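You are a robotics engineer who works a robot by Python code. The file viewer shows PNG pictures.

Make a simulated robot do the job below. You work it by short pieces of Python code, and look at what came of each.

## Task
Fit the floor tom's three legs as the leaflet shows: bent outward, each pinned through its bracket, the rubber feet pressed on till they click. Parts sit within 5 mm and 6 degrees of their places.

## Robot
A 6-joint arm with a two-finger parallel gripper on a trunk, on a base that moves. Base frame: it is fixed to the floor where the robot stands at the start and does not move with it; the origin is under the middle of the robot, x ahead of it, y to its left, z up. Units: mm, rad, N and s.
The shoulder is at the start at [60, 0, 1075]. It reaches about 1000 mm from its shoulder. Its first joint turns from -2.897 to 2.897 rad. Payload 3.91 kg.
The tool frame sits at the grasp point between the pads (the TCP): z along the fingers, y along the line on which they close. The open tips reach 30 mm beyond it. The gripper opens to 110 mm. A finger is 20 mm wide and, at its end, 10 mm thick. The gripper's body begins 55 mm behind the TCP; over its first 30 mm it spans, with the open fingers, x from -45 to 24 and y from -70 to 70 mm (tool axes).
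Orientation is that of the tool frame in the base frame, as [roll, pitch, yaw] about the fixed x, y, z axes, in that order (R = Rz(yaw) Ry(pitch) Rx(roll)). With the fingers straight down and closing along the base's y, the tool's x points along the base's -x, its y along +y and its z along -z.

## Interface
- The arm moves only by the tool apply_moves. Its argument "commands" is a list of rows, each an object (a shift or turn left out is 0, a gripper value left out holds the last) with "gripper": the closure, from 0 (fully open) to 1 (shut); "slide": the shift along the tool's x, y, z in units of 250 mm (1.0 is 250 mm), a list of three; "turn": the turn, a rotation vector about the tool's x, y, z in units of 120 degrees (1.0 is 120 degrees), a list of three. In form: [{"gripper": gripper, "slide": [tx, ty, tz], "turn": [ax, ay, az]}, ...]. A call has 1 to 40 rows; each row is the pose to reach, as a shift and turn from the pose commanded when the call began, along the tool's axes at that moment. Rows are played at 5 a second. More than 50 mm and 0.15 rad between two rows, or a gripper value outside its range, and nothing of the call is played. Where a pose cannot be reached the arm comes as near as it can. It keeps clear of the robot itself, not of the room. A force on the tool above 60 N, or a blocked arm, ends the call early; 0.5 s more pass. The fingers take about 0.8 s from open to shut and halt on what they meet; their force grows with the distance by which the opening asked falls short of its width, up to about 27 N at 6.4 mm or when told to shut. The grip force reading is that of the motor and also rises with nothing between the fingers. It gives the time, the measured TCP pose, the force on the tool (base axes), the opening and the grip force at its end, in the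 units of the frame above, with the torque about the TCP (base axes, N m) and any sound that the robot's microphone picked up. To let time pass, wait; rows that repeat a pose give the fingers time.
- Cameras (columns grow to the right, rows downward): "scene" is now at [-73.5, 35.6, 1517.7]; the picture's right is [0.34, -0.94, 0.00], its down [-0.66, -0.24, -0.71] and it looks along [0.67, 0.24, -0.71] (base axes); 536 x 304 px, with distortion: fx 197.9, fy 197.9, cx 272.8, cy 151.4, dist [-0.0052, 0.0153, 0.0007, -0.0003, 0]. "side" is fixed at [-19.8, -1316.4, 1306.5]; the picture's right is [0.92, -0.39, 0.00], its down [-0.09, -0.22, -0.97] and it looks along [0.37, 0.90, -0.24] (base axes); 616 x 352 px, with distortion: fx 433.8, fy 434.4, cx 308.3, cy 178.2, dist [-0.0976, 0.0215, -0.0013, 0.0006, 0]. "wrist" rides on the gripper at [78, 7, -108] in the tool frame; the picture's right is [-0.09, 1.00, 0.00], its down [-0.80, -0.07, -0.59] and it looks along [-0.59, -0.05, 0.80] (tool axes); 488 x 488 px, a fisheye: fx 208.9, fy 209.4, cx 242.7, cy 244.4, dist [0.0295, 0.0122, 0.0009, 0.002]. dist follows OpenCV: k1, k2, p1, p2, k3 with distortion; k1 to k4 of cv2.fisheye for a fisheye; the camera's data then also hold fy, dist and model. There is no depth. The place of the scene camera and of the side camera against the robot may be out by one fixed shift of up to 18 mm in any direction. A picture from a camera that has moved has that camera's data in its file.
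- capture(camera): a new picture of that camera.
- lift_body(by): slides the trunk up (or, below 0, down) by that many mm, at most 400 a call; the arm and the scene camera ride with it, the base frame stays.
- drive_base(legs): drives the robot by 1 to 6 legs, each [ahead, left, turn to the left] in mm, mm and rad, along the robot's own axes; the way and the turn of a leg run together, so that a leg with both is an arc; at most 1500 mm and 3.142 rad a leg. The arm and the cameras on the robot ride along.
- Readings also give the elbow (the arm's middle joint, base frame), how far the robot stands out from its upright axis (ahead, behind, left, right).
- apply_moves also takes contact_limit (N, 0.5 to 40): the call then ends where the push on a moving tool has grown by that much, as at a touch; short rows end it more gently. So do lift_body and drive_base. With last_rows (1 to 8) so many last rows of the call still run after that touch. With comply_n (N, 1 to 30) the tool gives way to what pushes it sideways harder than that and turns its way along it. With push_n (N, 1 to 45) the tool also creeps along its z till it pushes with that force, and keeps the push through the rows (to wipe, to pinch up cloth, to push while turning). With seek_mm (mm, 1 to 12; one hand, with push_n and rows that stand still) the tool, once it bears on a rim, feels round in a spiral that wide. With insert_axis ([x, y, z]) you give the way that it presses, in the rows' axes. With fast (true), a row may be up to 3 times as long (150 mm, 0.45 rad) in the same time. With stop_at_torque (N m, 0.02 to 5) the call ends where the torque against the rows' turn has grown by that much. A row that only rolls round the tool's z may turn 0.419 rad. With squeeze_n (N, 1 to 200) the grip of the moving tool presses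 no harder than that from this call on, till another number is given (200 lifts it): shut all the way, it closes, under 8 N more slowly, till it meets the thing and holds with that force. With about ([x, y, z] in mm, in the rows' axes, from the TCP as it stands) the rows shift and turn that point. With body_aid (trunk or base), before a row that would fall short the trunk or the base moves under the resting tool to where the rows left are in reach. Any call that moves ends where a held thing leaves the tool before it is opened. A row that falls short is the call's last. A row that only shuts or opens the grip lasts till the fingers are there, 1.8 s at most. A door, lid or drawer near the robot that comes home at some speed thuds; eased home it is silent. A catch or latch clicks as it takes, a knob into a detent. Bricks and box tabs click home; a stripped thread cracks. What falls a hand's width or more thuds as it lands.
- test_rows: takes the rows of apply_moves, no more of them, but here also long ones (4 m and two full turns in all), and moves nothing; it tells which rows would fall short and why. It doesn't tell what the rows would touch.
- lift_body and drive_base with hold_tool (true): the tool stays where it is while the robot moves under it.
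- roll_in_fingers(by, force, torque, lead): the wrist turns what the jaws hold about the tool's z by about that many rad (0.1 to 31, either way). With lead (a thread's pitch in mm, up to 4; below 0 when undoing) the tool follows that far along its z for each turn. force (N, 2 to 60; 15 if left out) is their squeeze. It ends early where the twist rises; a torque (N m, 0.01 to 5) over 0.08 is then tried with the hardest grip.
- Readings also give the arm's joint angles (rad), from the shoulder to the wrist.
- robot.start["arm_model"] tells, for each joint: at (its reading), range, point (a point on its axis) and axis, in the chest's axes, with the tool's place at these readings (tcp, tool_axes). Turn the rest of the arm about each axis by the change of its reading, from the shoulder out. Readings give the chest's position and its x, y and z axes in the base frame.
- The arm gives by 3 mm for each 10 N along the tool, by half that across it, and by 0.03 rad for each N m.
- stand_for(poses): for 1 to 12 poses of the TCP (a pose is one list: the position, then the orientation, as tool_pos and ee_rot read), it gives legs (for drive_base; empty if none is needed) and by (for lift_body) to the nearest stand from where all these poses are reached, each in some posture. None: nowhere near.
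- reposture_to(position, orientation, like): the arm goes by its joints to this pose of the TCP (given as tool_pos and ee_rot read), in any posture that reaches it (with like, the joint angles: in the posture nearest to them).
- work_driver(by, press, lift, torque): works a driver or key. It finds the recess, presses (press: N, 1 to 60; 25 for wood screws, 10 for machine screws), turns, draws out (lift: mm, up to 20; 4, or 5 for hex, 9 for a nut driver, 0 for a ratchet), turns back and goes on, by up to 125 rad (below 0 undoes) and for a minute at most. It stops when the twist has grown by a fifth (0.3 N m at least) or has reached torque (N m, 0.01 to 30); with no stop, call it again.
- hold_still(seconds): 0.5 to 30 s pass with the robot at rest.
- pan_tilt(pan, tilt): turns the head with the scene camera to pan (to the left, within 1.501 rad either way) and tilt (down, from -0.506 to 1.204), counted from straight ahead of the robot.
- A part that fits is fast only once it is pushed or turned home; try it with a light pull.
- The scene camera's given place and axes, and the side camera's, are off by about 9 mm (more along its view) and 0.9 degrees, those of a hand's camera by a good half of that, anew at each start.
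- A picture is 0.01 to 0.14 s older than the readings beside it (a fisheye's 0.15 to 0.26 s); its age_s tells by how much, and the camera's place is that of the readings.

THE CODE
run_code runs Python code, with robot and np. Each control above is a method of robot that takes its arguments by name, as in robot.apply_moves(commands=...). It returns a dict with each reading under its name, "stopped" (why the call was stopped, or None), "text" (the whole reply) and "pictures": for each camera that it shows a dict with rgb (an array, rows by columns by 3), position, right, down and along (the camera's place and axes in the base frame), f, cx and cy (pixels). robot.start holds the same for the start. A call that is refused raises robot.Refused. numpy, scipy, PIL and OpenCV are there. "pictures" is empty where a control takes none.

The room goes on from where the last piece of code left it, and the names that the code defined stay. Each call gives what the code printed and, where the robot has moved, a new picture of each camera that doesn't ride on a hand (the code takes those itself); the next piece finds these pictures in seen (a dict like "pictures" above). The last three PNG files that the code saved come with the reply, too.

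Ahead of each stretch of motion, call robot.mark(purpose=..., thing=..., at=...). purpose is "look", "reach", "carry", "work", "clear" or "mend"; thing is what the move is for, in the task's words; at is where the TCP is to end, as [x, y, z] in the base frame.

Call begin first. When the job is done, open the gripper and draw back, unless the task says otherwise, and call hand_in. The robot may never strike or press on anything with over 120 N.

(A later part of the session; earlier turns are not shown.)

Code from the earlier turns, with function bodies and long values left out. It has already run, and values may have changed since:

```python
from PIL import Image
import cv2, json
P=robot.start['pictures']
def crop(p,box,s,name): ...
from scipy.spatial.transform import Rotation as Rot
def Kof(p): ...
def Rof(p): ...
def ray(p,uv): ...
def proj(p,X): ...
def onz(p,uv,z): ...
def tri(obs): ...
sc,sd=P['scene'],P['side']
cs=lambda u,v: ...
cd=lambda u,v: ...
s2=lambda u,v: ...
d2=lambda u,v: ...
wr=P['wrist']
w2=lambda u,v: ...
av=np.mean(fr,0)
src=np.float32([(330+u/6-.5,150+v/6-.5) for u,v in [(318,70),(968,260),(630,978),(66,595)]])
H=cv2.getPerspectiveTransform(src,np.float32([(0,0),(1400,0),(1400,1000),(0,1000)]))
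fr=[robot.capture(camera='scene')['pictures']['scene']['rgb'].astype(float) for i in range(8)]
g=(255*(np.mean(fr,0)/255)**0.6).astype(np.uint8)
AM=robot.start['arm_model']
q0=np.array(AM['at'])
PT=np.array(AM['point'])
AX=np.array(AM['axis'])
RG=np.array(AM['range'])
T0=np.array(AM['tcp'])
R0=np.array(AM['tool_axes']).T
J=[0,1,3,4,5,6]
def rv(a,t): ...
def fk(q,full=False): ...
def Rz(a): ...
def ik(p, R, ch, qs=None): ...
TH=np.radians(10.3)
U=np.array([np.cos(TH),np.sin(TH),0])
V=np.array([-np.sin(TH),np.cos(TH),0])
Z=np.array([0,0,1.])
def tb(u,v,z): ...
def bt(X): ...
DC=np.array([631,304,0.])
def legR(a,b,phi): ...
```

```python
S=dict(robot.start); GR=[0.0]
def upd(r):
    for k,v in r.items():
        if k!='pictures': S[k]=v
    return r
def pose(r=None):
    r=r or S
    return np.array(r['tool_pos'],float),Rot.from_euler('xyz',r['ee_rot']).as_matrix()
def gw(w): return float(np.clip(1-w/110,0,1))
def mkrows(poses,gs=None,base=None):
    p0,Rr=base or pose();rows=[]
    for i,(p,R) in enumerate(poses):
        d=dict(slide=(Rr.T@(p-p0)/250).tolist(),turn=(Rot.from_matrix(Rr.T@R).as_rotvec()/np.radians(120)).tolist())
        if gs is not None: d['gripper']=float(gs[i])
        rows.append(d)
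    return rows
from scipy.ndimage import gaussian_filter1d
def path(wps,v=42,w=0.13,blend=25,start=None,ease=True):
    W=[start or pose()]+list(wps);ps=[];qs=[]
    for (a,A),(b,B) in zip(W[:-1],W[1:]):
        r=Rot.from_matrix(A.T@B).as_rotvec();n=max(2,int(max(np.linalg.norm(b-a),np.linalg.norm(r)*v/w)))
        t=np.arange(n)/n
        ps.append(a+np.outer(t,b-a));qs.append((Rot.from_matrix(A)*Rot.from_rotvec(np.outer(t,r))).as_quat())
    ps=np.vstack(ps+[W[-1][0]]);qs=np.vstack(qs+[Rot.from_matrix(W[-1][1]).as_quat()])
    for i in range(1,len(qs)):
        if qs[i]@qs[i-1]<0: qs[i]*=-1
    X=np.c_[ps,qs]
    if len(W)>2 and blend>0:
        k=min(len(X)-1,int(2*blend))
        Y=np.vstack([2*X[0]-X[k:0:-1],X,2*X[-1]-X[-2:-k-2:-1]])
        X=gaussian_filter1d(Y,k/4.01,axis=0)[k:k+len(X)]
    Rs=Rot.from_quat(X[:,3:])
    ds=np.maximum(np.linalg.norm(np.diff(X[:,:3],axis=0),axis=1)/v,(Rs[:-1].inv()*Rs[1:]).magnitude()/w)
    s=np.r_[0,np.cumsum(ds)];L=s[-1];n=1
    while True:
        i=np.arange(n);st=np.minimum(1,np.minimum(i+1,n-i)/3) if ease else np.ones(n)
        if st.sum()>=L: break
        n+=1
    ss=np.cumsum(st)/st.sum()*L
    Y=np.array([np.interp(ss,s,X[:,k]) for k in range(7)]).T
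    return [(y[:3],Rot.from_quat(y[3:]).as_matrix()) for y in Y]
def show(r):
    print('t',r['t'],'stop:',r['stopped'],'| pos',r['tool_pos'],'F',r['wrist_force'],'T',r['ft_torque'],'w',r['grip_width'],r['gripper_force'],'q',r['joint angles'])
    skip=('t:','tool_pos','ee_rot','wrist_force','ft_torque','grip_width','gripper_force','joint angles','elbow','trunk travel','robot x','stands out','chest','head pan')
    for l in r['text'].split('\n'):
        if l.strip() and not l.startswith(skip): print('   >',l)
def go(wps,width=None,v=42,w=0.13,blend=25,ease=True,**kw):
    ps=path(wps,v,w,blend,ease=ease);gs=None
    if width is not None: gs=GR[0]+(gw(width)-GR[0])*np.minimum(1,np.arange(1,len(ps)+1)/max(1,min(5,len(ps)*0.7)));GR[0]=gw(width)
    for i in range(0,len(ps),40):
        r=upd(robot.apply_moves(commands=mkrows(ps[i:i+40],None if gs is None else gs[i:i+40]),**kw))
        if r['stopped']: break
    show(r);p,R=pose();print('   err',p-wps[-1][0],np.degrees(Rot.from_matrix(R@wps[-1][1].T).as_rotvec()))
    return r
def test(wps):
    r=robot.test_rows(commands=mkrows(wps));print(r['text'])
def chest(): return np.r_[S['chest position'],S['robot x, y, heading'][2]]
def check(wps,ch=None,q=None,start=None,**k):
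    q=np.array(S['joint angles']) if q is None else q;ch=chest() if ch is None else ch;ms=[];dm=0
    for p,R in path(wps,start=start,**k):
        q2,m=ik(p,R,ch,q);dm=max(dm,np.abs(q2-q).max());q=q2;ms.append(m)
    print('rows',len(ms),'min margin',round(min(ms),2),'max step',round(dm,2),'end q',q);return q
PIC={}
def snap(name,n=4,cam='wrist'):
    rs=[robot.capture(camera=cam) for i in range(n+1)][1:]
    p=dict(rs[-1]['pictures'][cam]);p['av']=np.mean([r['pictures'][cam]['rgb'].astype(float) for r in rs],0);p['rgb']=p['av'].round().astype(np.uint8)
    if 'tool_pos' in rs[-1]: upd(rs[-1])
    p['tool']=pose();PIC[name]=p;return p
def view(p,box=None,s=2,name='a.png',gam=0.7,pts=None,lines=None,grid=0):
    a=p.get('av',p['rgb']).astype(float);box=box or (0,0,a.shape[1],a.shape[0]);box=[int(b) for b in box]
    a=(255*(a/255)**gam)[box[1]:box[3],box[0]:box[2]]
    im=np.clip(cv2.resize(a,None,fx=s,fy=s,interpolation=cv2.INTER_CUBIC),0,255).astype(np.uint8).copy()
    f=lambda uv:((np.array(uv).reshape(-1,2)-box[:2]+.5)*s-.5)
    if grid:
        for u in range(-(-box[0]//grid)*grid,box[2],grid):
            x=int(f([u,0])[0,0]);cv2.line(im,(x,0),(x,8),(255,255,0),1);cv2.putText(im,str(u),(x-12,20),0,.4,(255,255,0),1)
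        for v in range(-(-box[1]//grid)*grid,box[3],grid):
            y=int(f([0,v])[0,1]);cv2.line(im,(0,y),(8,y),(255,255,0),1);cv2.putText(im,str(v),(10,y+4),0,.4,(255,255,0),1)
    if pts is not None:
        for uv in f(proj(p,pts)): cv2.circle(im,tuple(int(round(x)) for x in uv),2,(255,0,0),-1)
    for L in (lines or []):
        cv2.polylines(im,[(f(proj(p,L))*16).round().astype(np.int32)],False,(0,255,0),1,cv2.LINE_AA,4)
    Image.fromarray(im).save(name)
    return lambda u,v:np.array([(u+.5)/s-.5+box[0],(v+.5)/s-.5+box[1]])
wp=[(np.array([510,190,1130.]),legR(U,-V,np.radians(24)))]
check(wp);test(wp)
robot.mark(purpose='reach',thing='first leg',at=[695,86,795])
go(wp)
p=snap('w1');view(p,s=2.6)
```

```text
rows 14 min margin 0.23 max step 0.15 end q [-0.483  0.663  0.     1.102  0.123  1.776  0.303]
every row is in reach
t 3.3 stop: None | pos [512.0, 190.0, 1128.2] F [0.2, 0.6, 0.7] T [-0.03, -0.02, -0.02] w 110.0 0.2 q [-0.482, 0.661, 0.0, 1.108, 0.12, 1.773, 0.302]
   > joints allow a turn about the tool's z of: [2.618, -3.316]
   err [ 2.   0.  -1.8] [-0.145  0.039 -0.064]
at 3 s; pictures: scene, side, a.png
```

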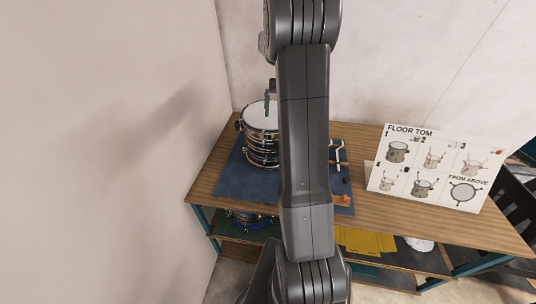

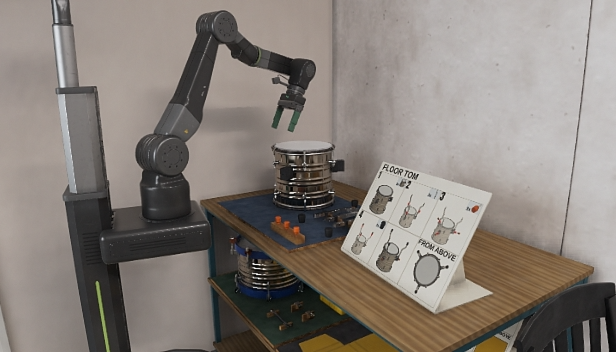

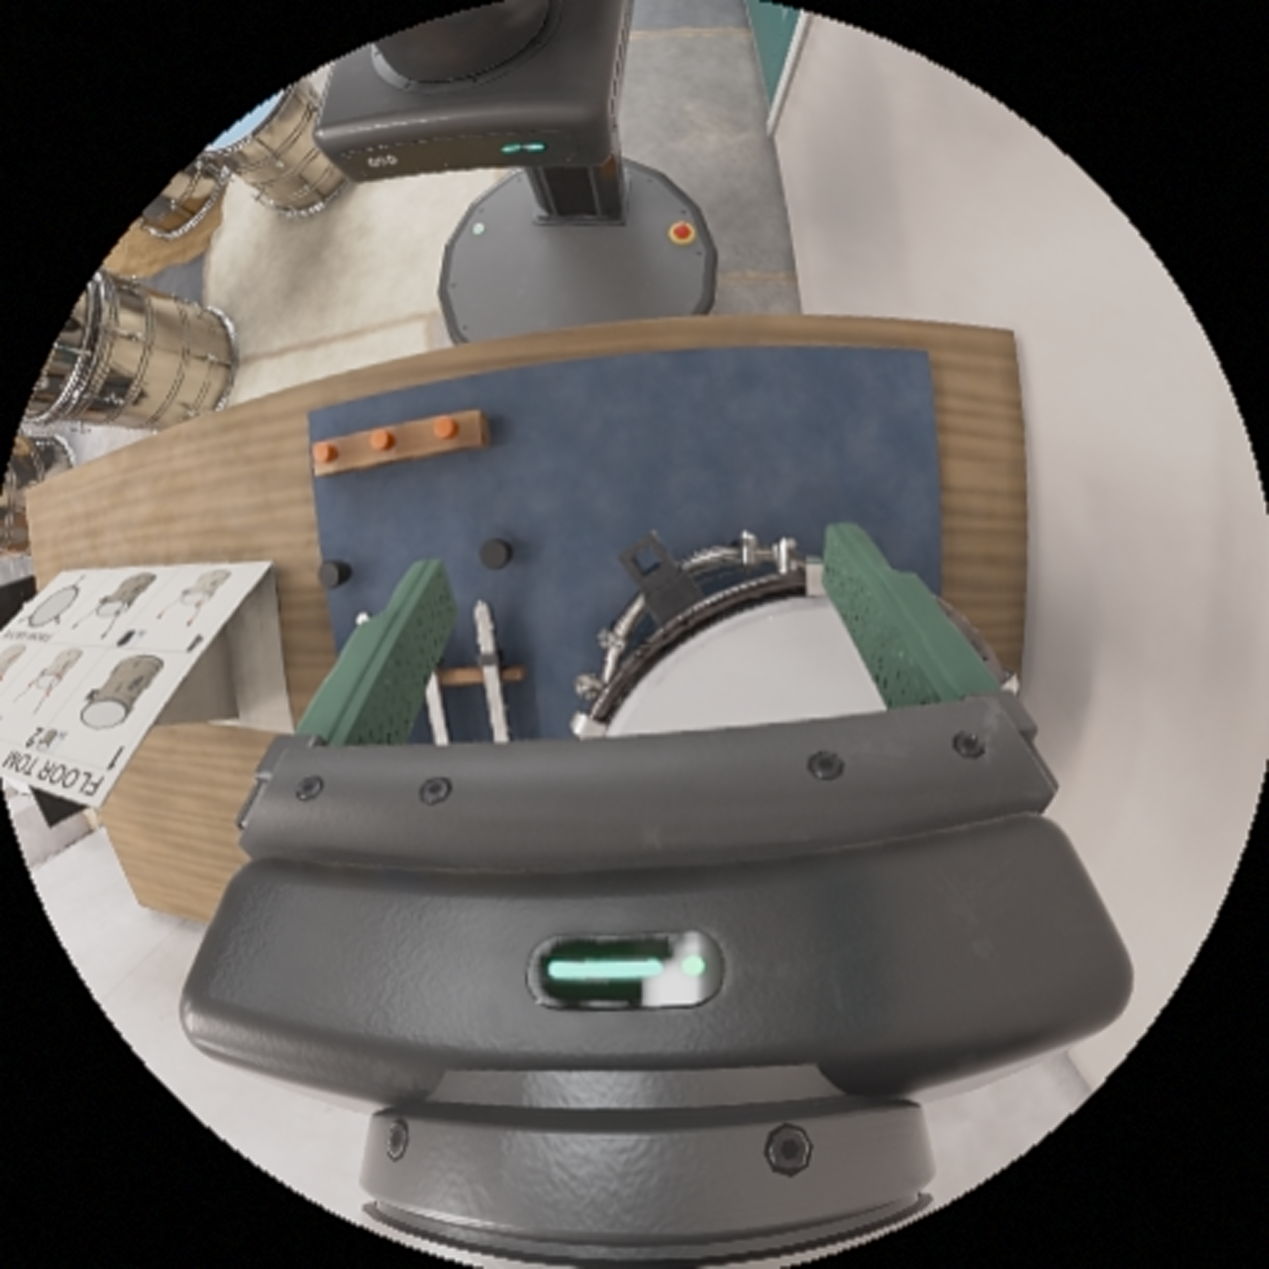

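```python
view(PIC['w1'],(170,190,290,290),11,'a.png',0.55,grid=10)
p=snap('s1',6,'scene');view(p,(360,115,505,220),9,'b.png',1.0)
p=snap('d1',6,'side');view(p,(240,40,350,150),9,'c.png',0.6,grid=10)
```

```text
at 3 s; pictures: a.png, b.png, c.png
```

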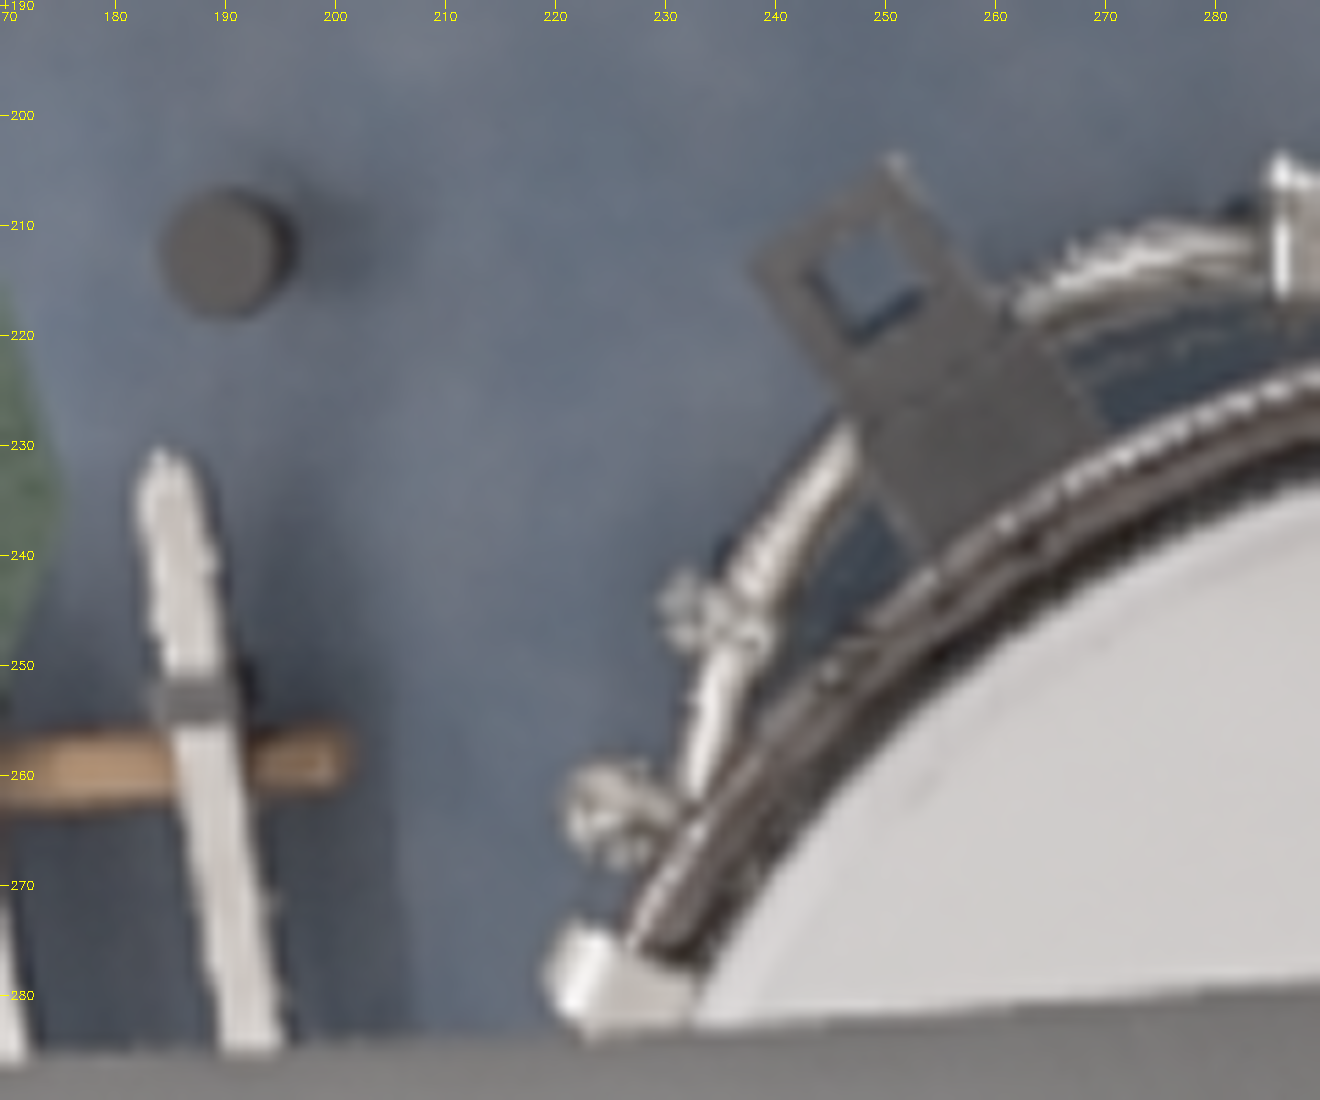

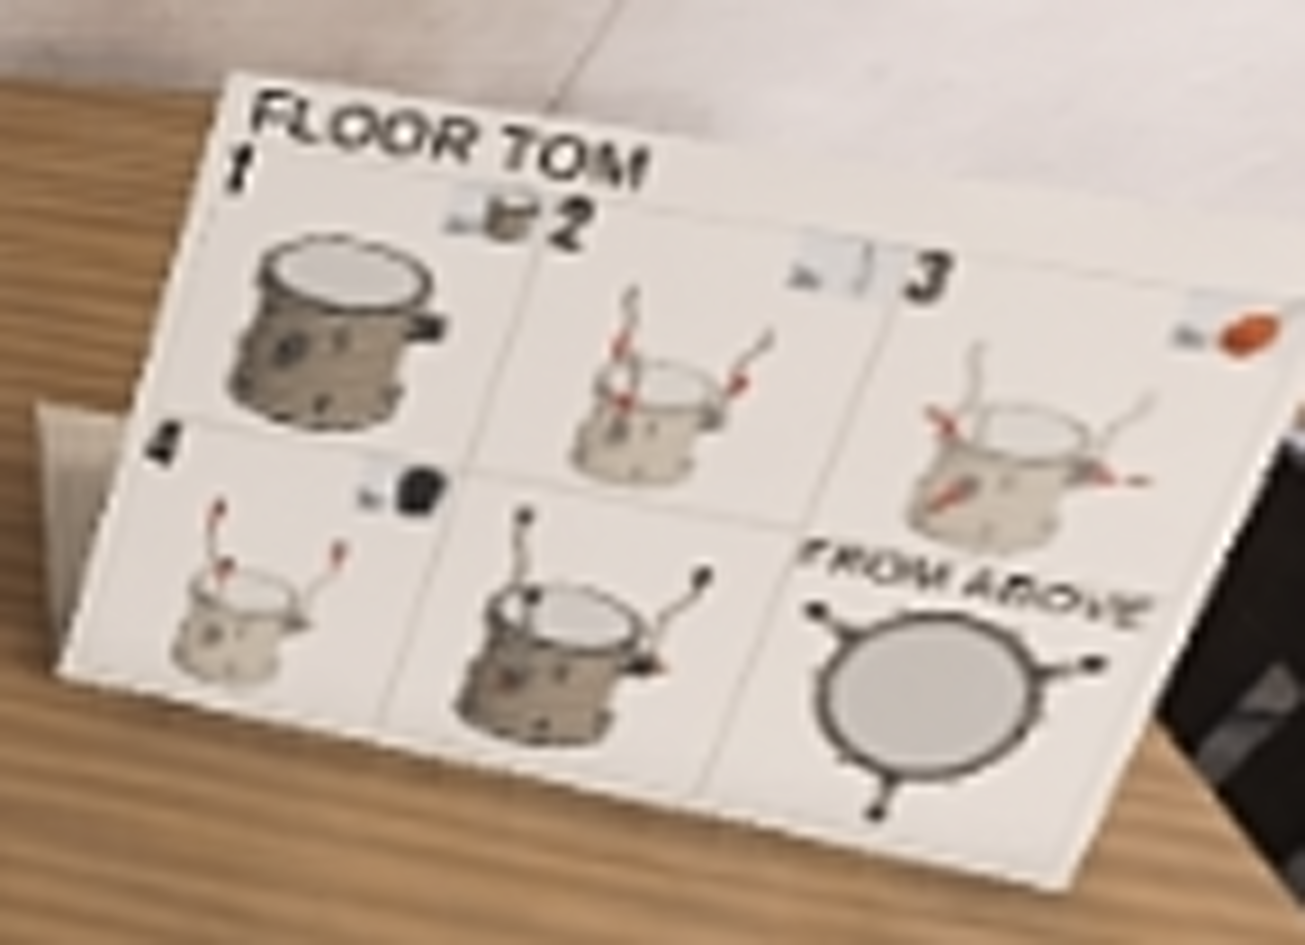

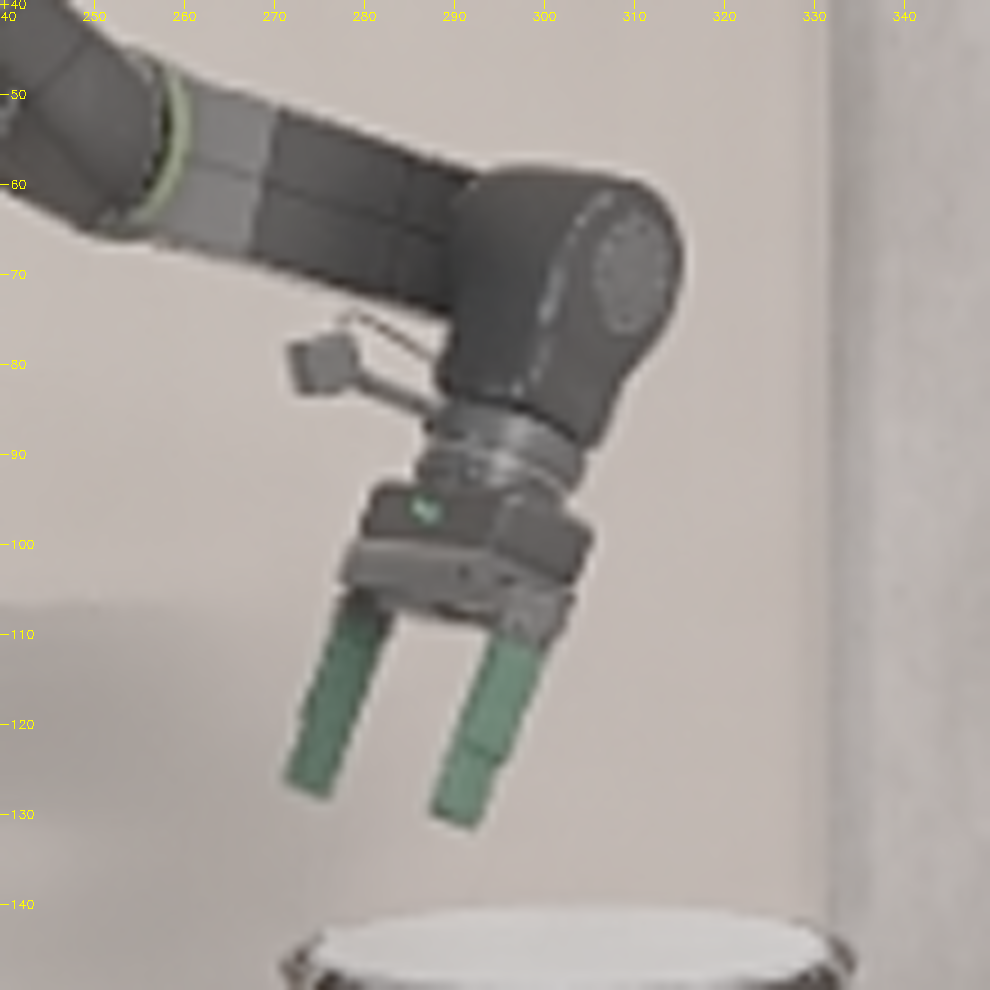

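```python
wp=[(np.array([640,110,1085.]),legR(U,-V,np.radians(27))),(np.array([745,75,990.]),legR(U,-V,np.radians(27)))]
check(wp);test(wp)
go(wp)
p=snap('w2');view(p,s=2.6)
```

```text
rows 10 min margin -0.1 max step 0.16 end q [-0.202  1.39   0.     0.119  0.01   2.103  0.024]
would fall short: row 2 (row 2: joint 5 at its end (1 is at the shoulder); short by 35.0 mm and 0.0 rad; no clear posture reaches the last pose from here; it does with the base 100.0 mm ahead and 0.0 to the left; it does with the tool turned by [0.384, -0.297, -0.175] rad about the base axes; with body_aid the robot looks for a place from which the rows are in reach)
t 6.2 stop: None | pos [720.6, 82.7, 1008.6] F [-1.0, 0.5, -0.3] T [0.0, -0.03, 0.0] w 110.0 0.0 q [-0.216, 1.257, 0.0, 0.346, 0.019, 2.005, 0.035]
   > out of reach, approached as far as the arm can: row 9 (row 9: joint 5 at its end (1 is at the shoulder); short by 17.0 mm and 0.0 rad)
   > joints allow a turn about the tool's z of: [2.967, -2.967]
   err [-24.4   7.7  18.6] [ 0.275 -0.196  0.387]
at 6 s; pictures: scene, side, a.png
```

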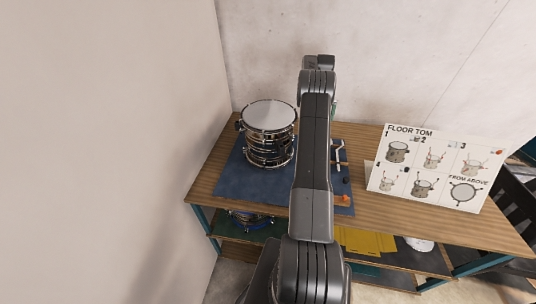

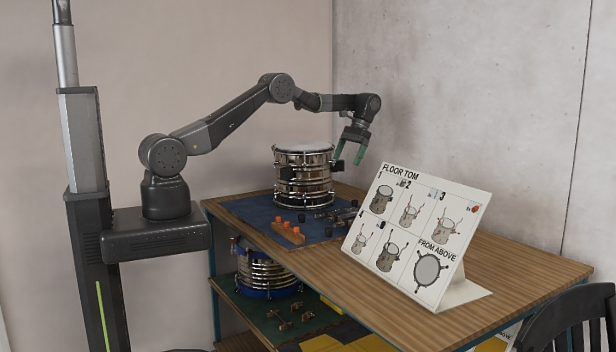

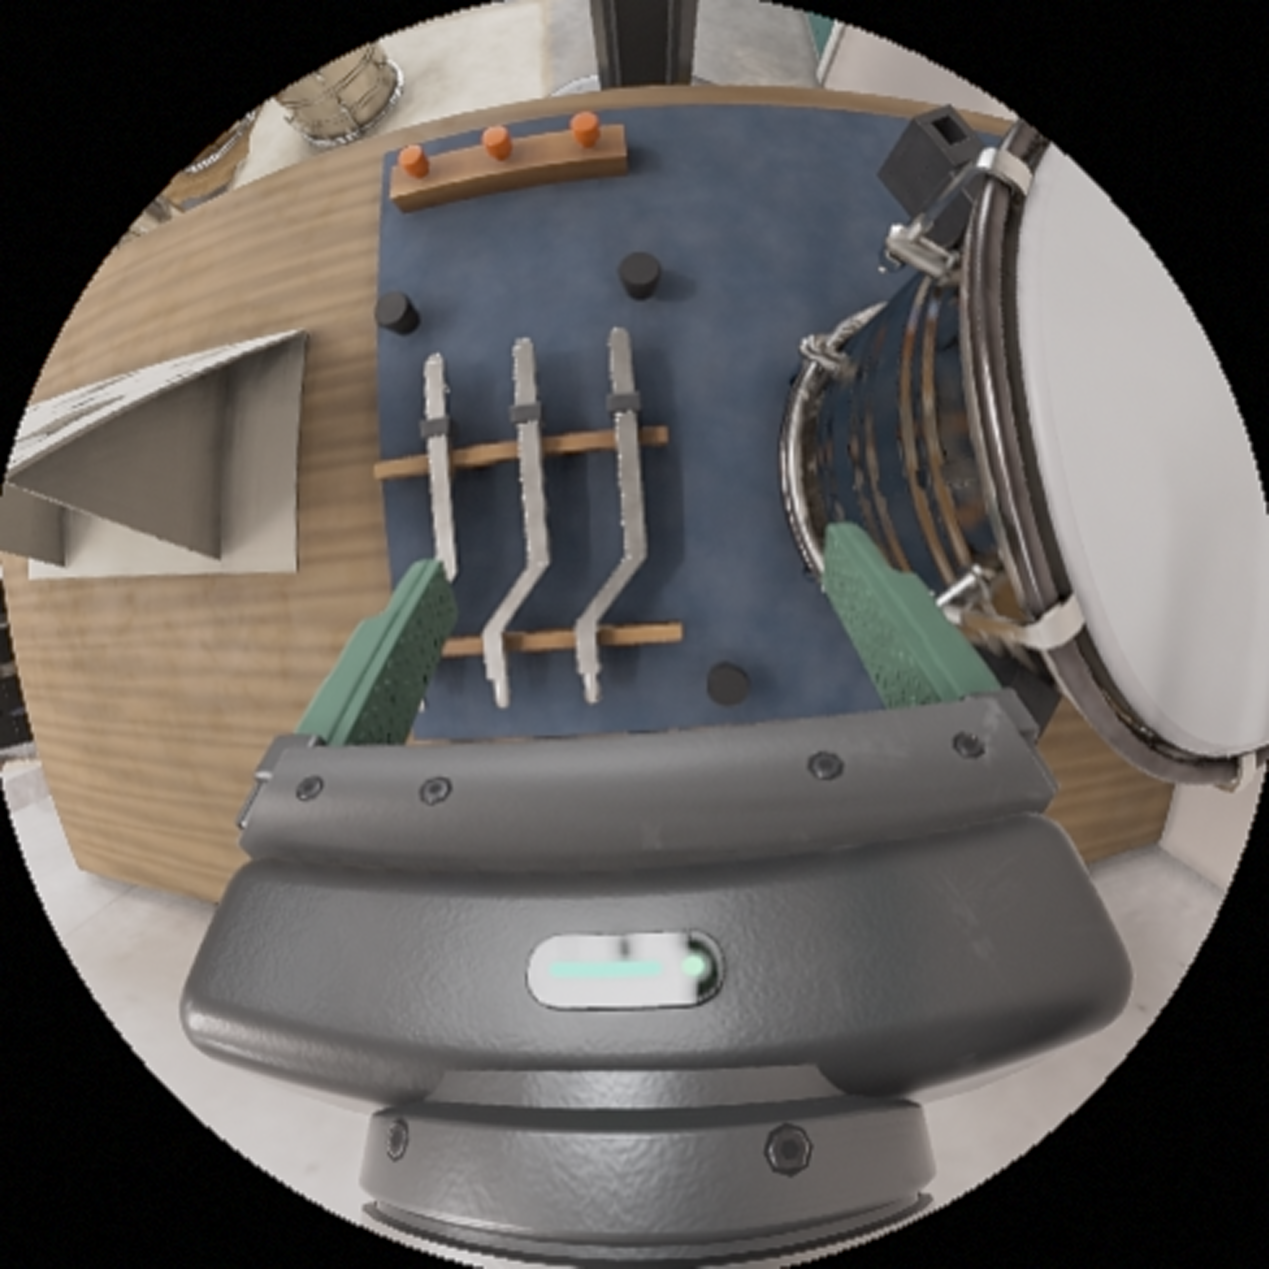

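```python
view(PIC['w2'],(135,90,295,290),7,'a.png',0.8,grid=10)
view(PIC['w2'],(325,30,410,115),14,'b.png',0.55,grid=10)
view(PIC['w2'],(135,30,265,135),10,'c.png',0.7,grid=10)
```

```text
at 6 s; pictures: a.png, b.png, c.png
```

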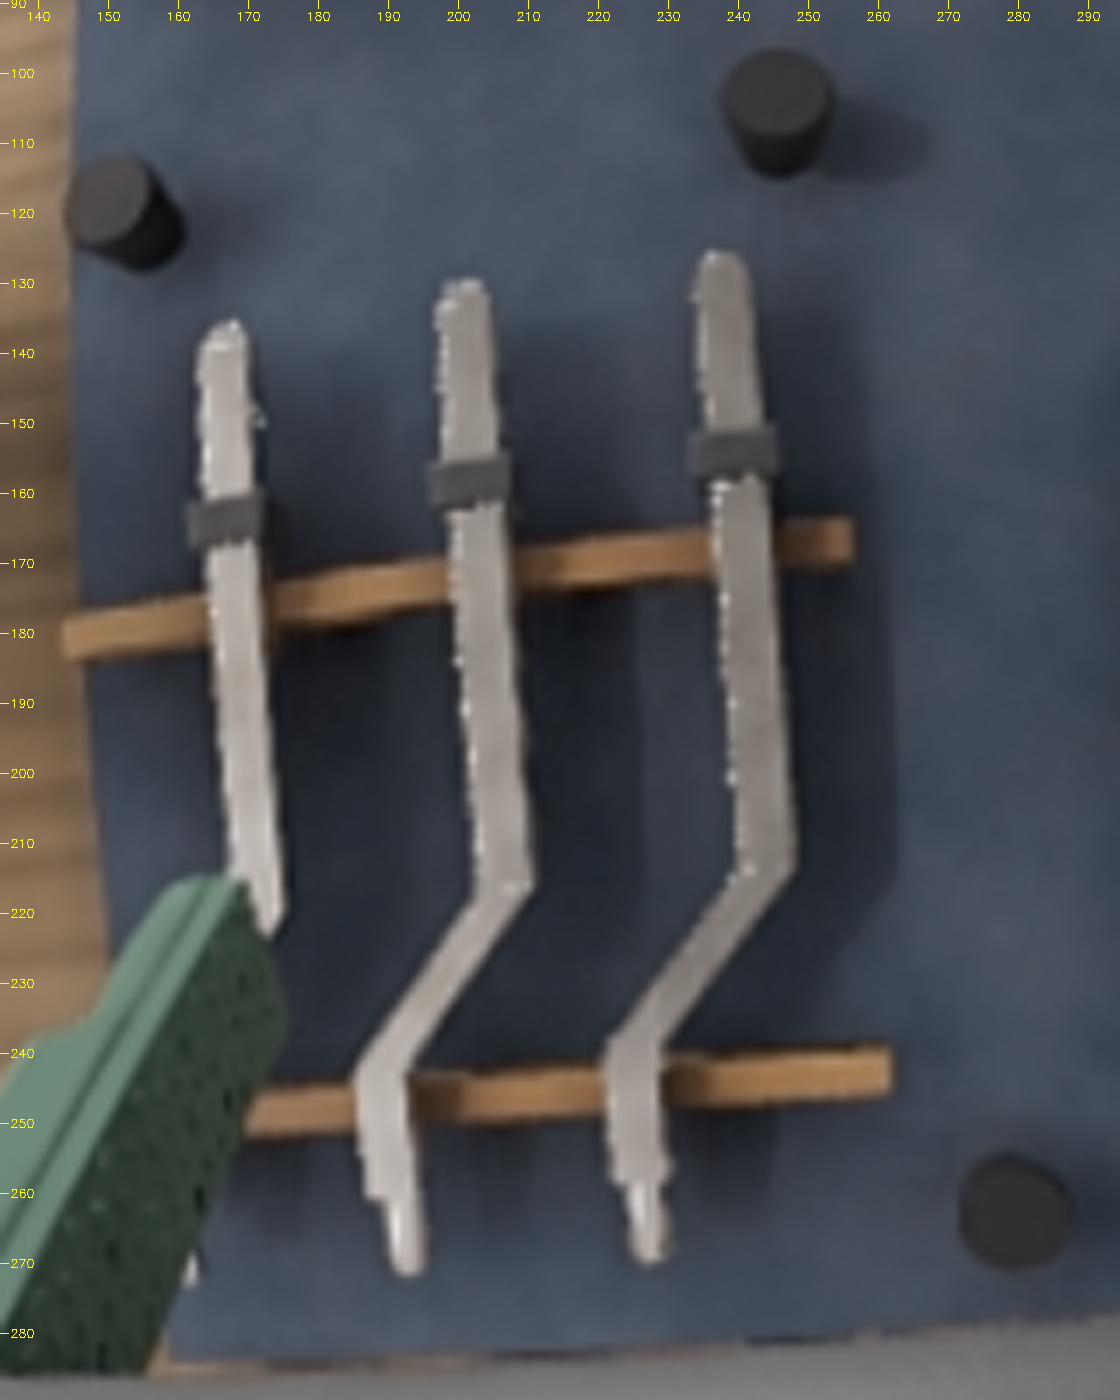

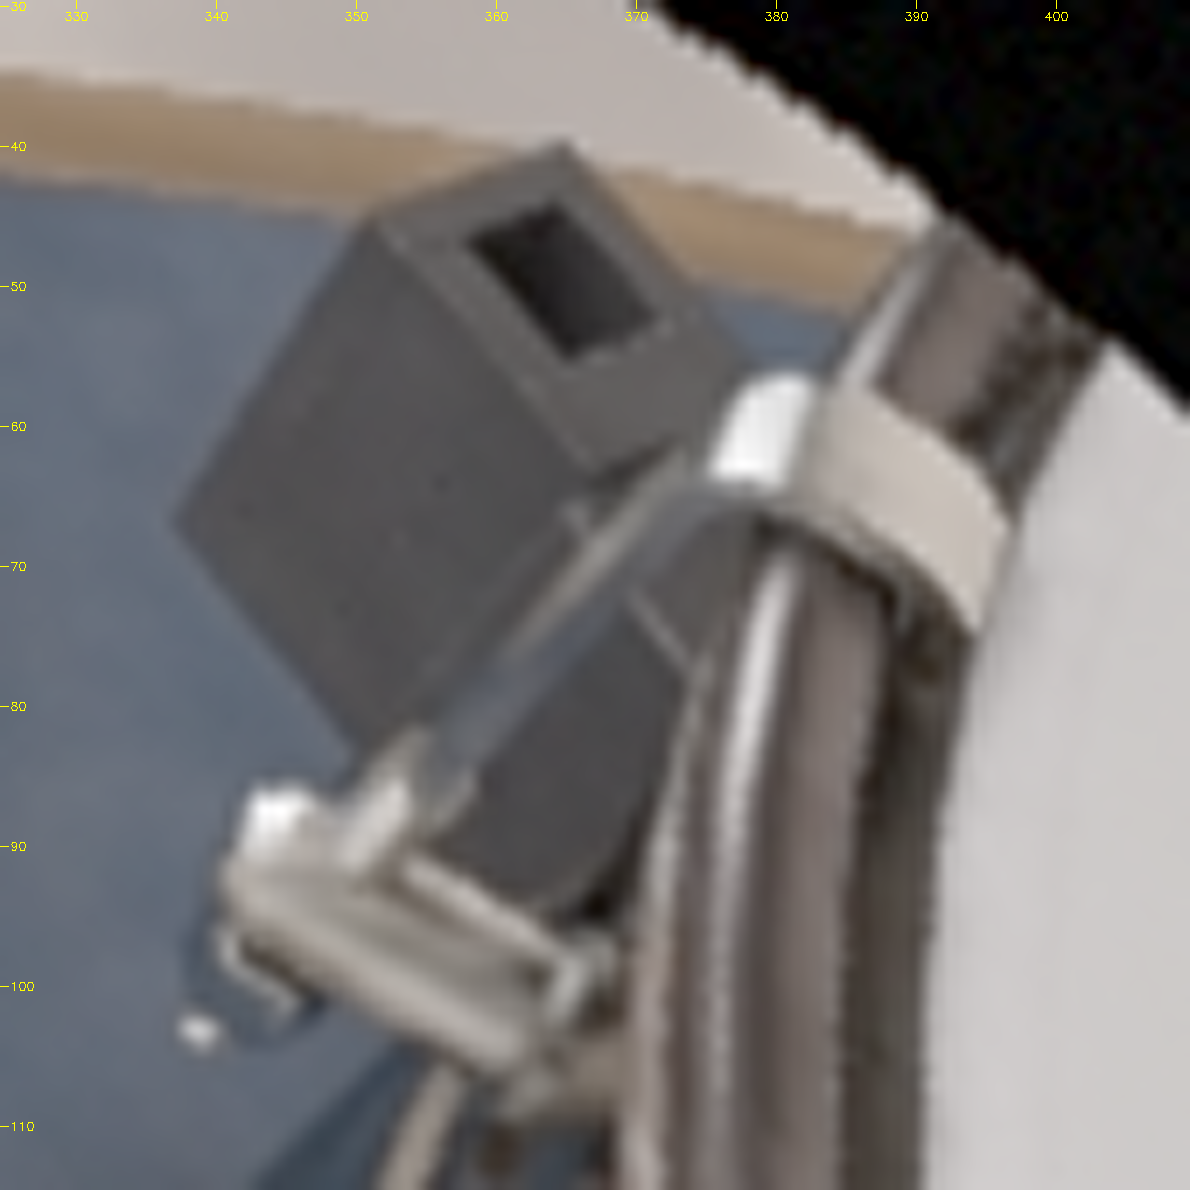

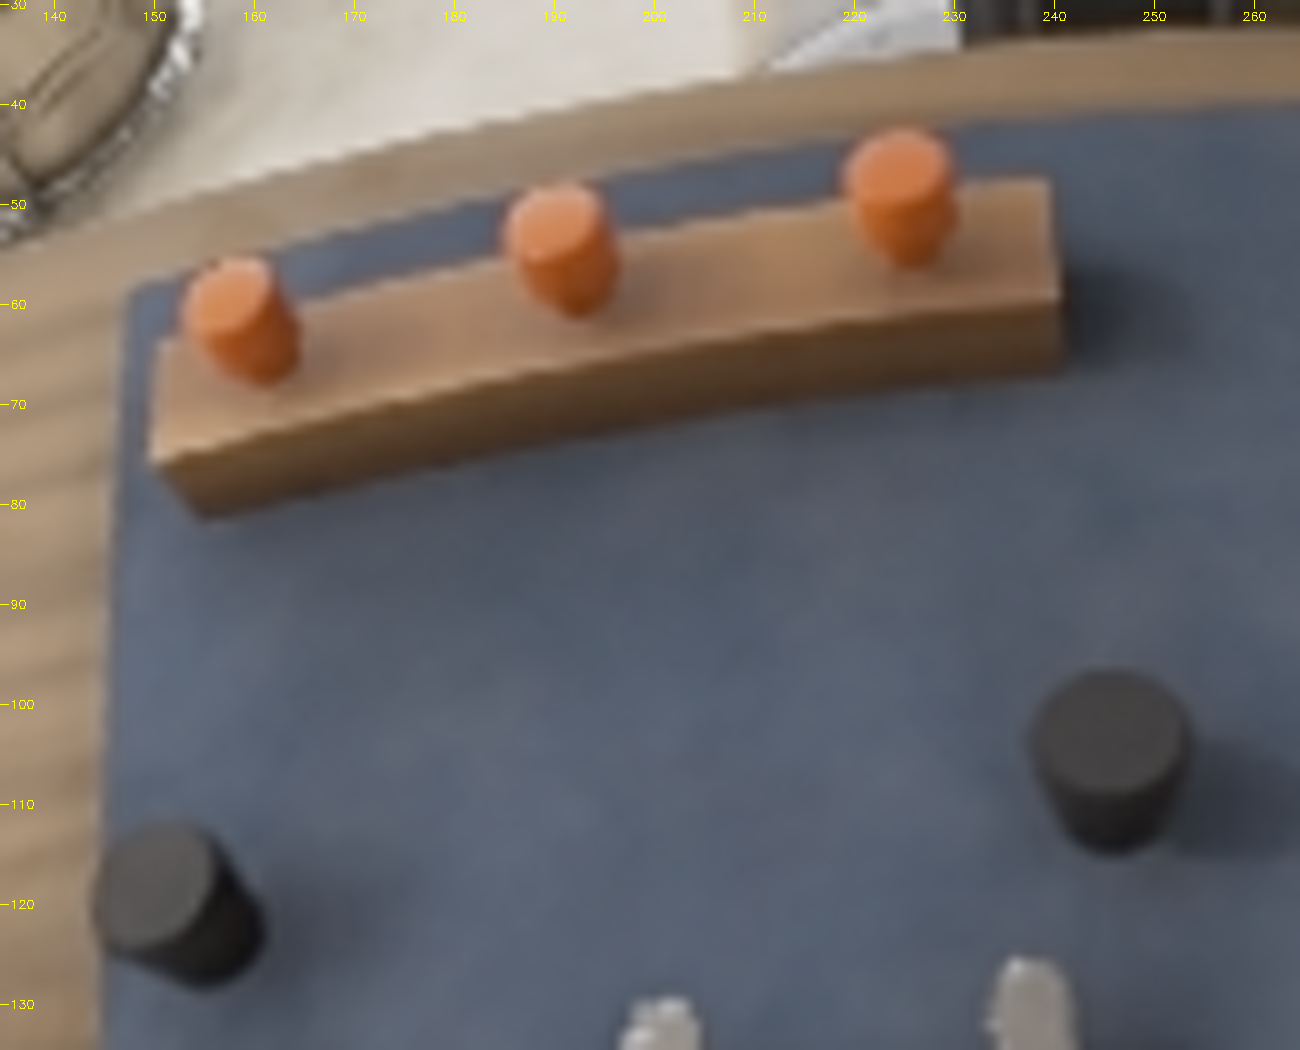

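```python
view(PIC['w1'],(105,145,205,245),12,'a.png',0.7,grid=10)
view(PIC['w1'],(228,195,278,245),22,'b.png',0.5,grid=5)
view(PIC['w1'],(280,100,420,240),8,'c.png',0.8,grid=10)
```

```text
at 6 s; pictures: a.png, b.png, c.png
```

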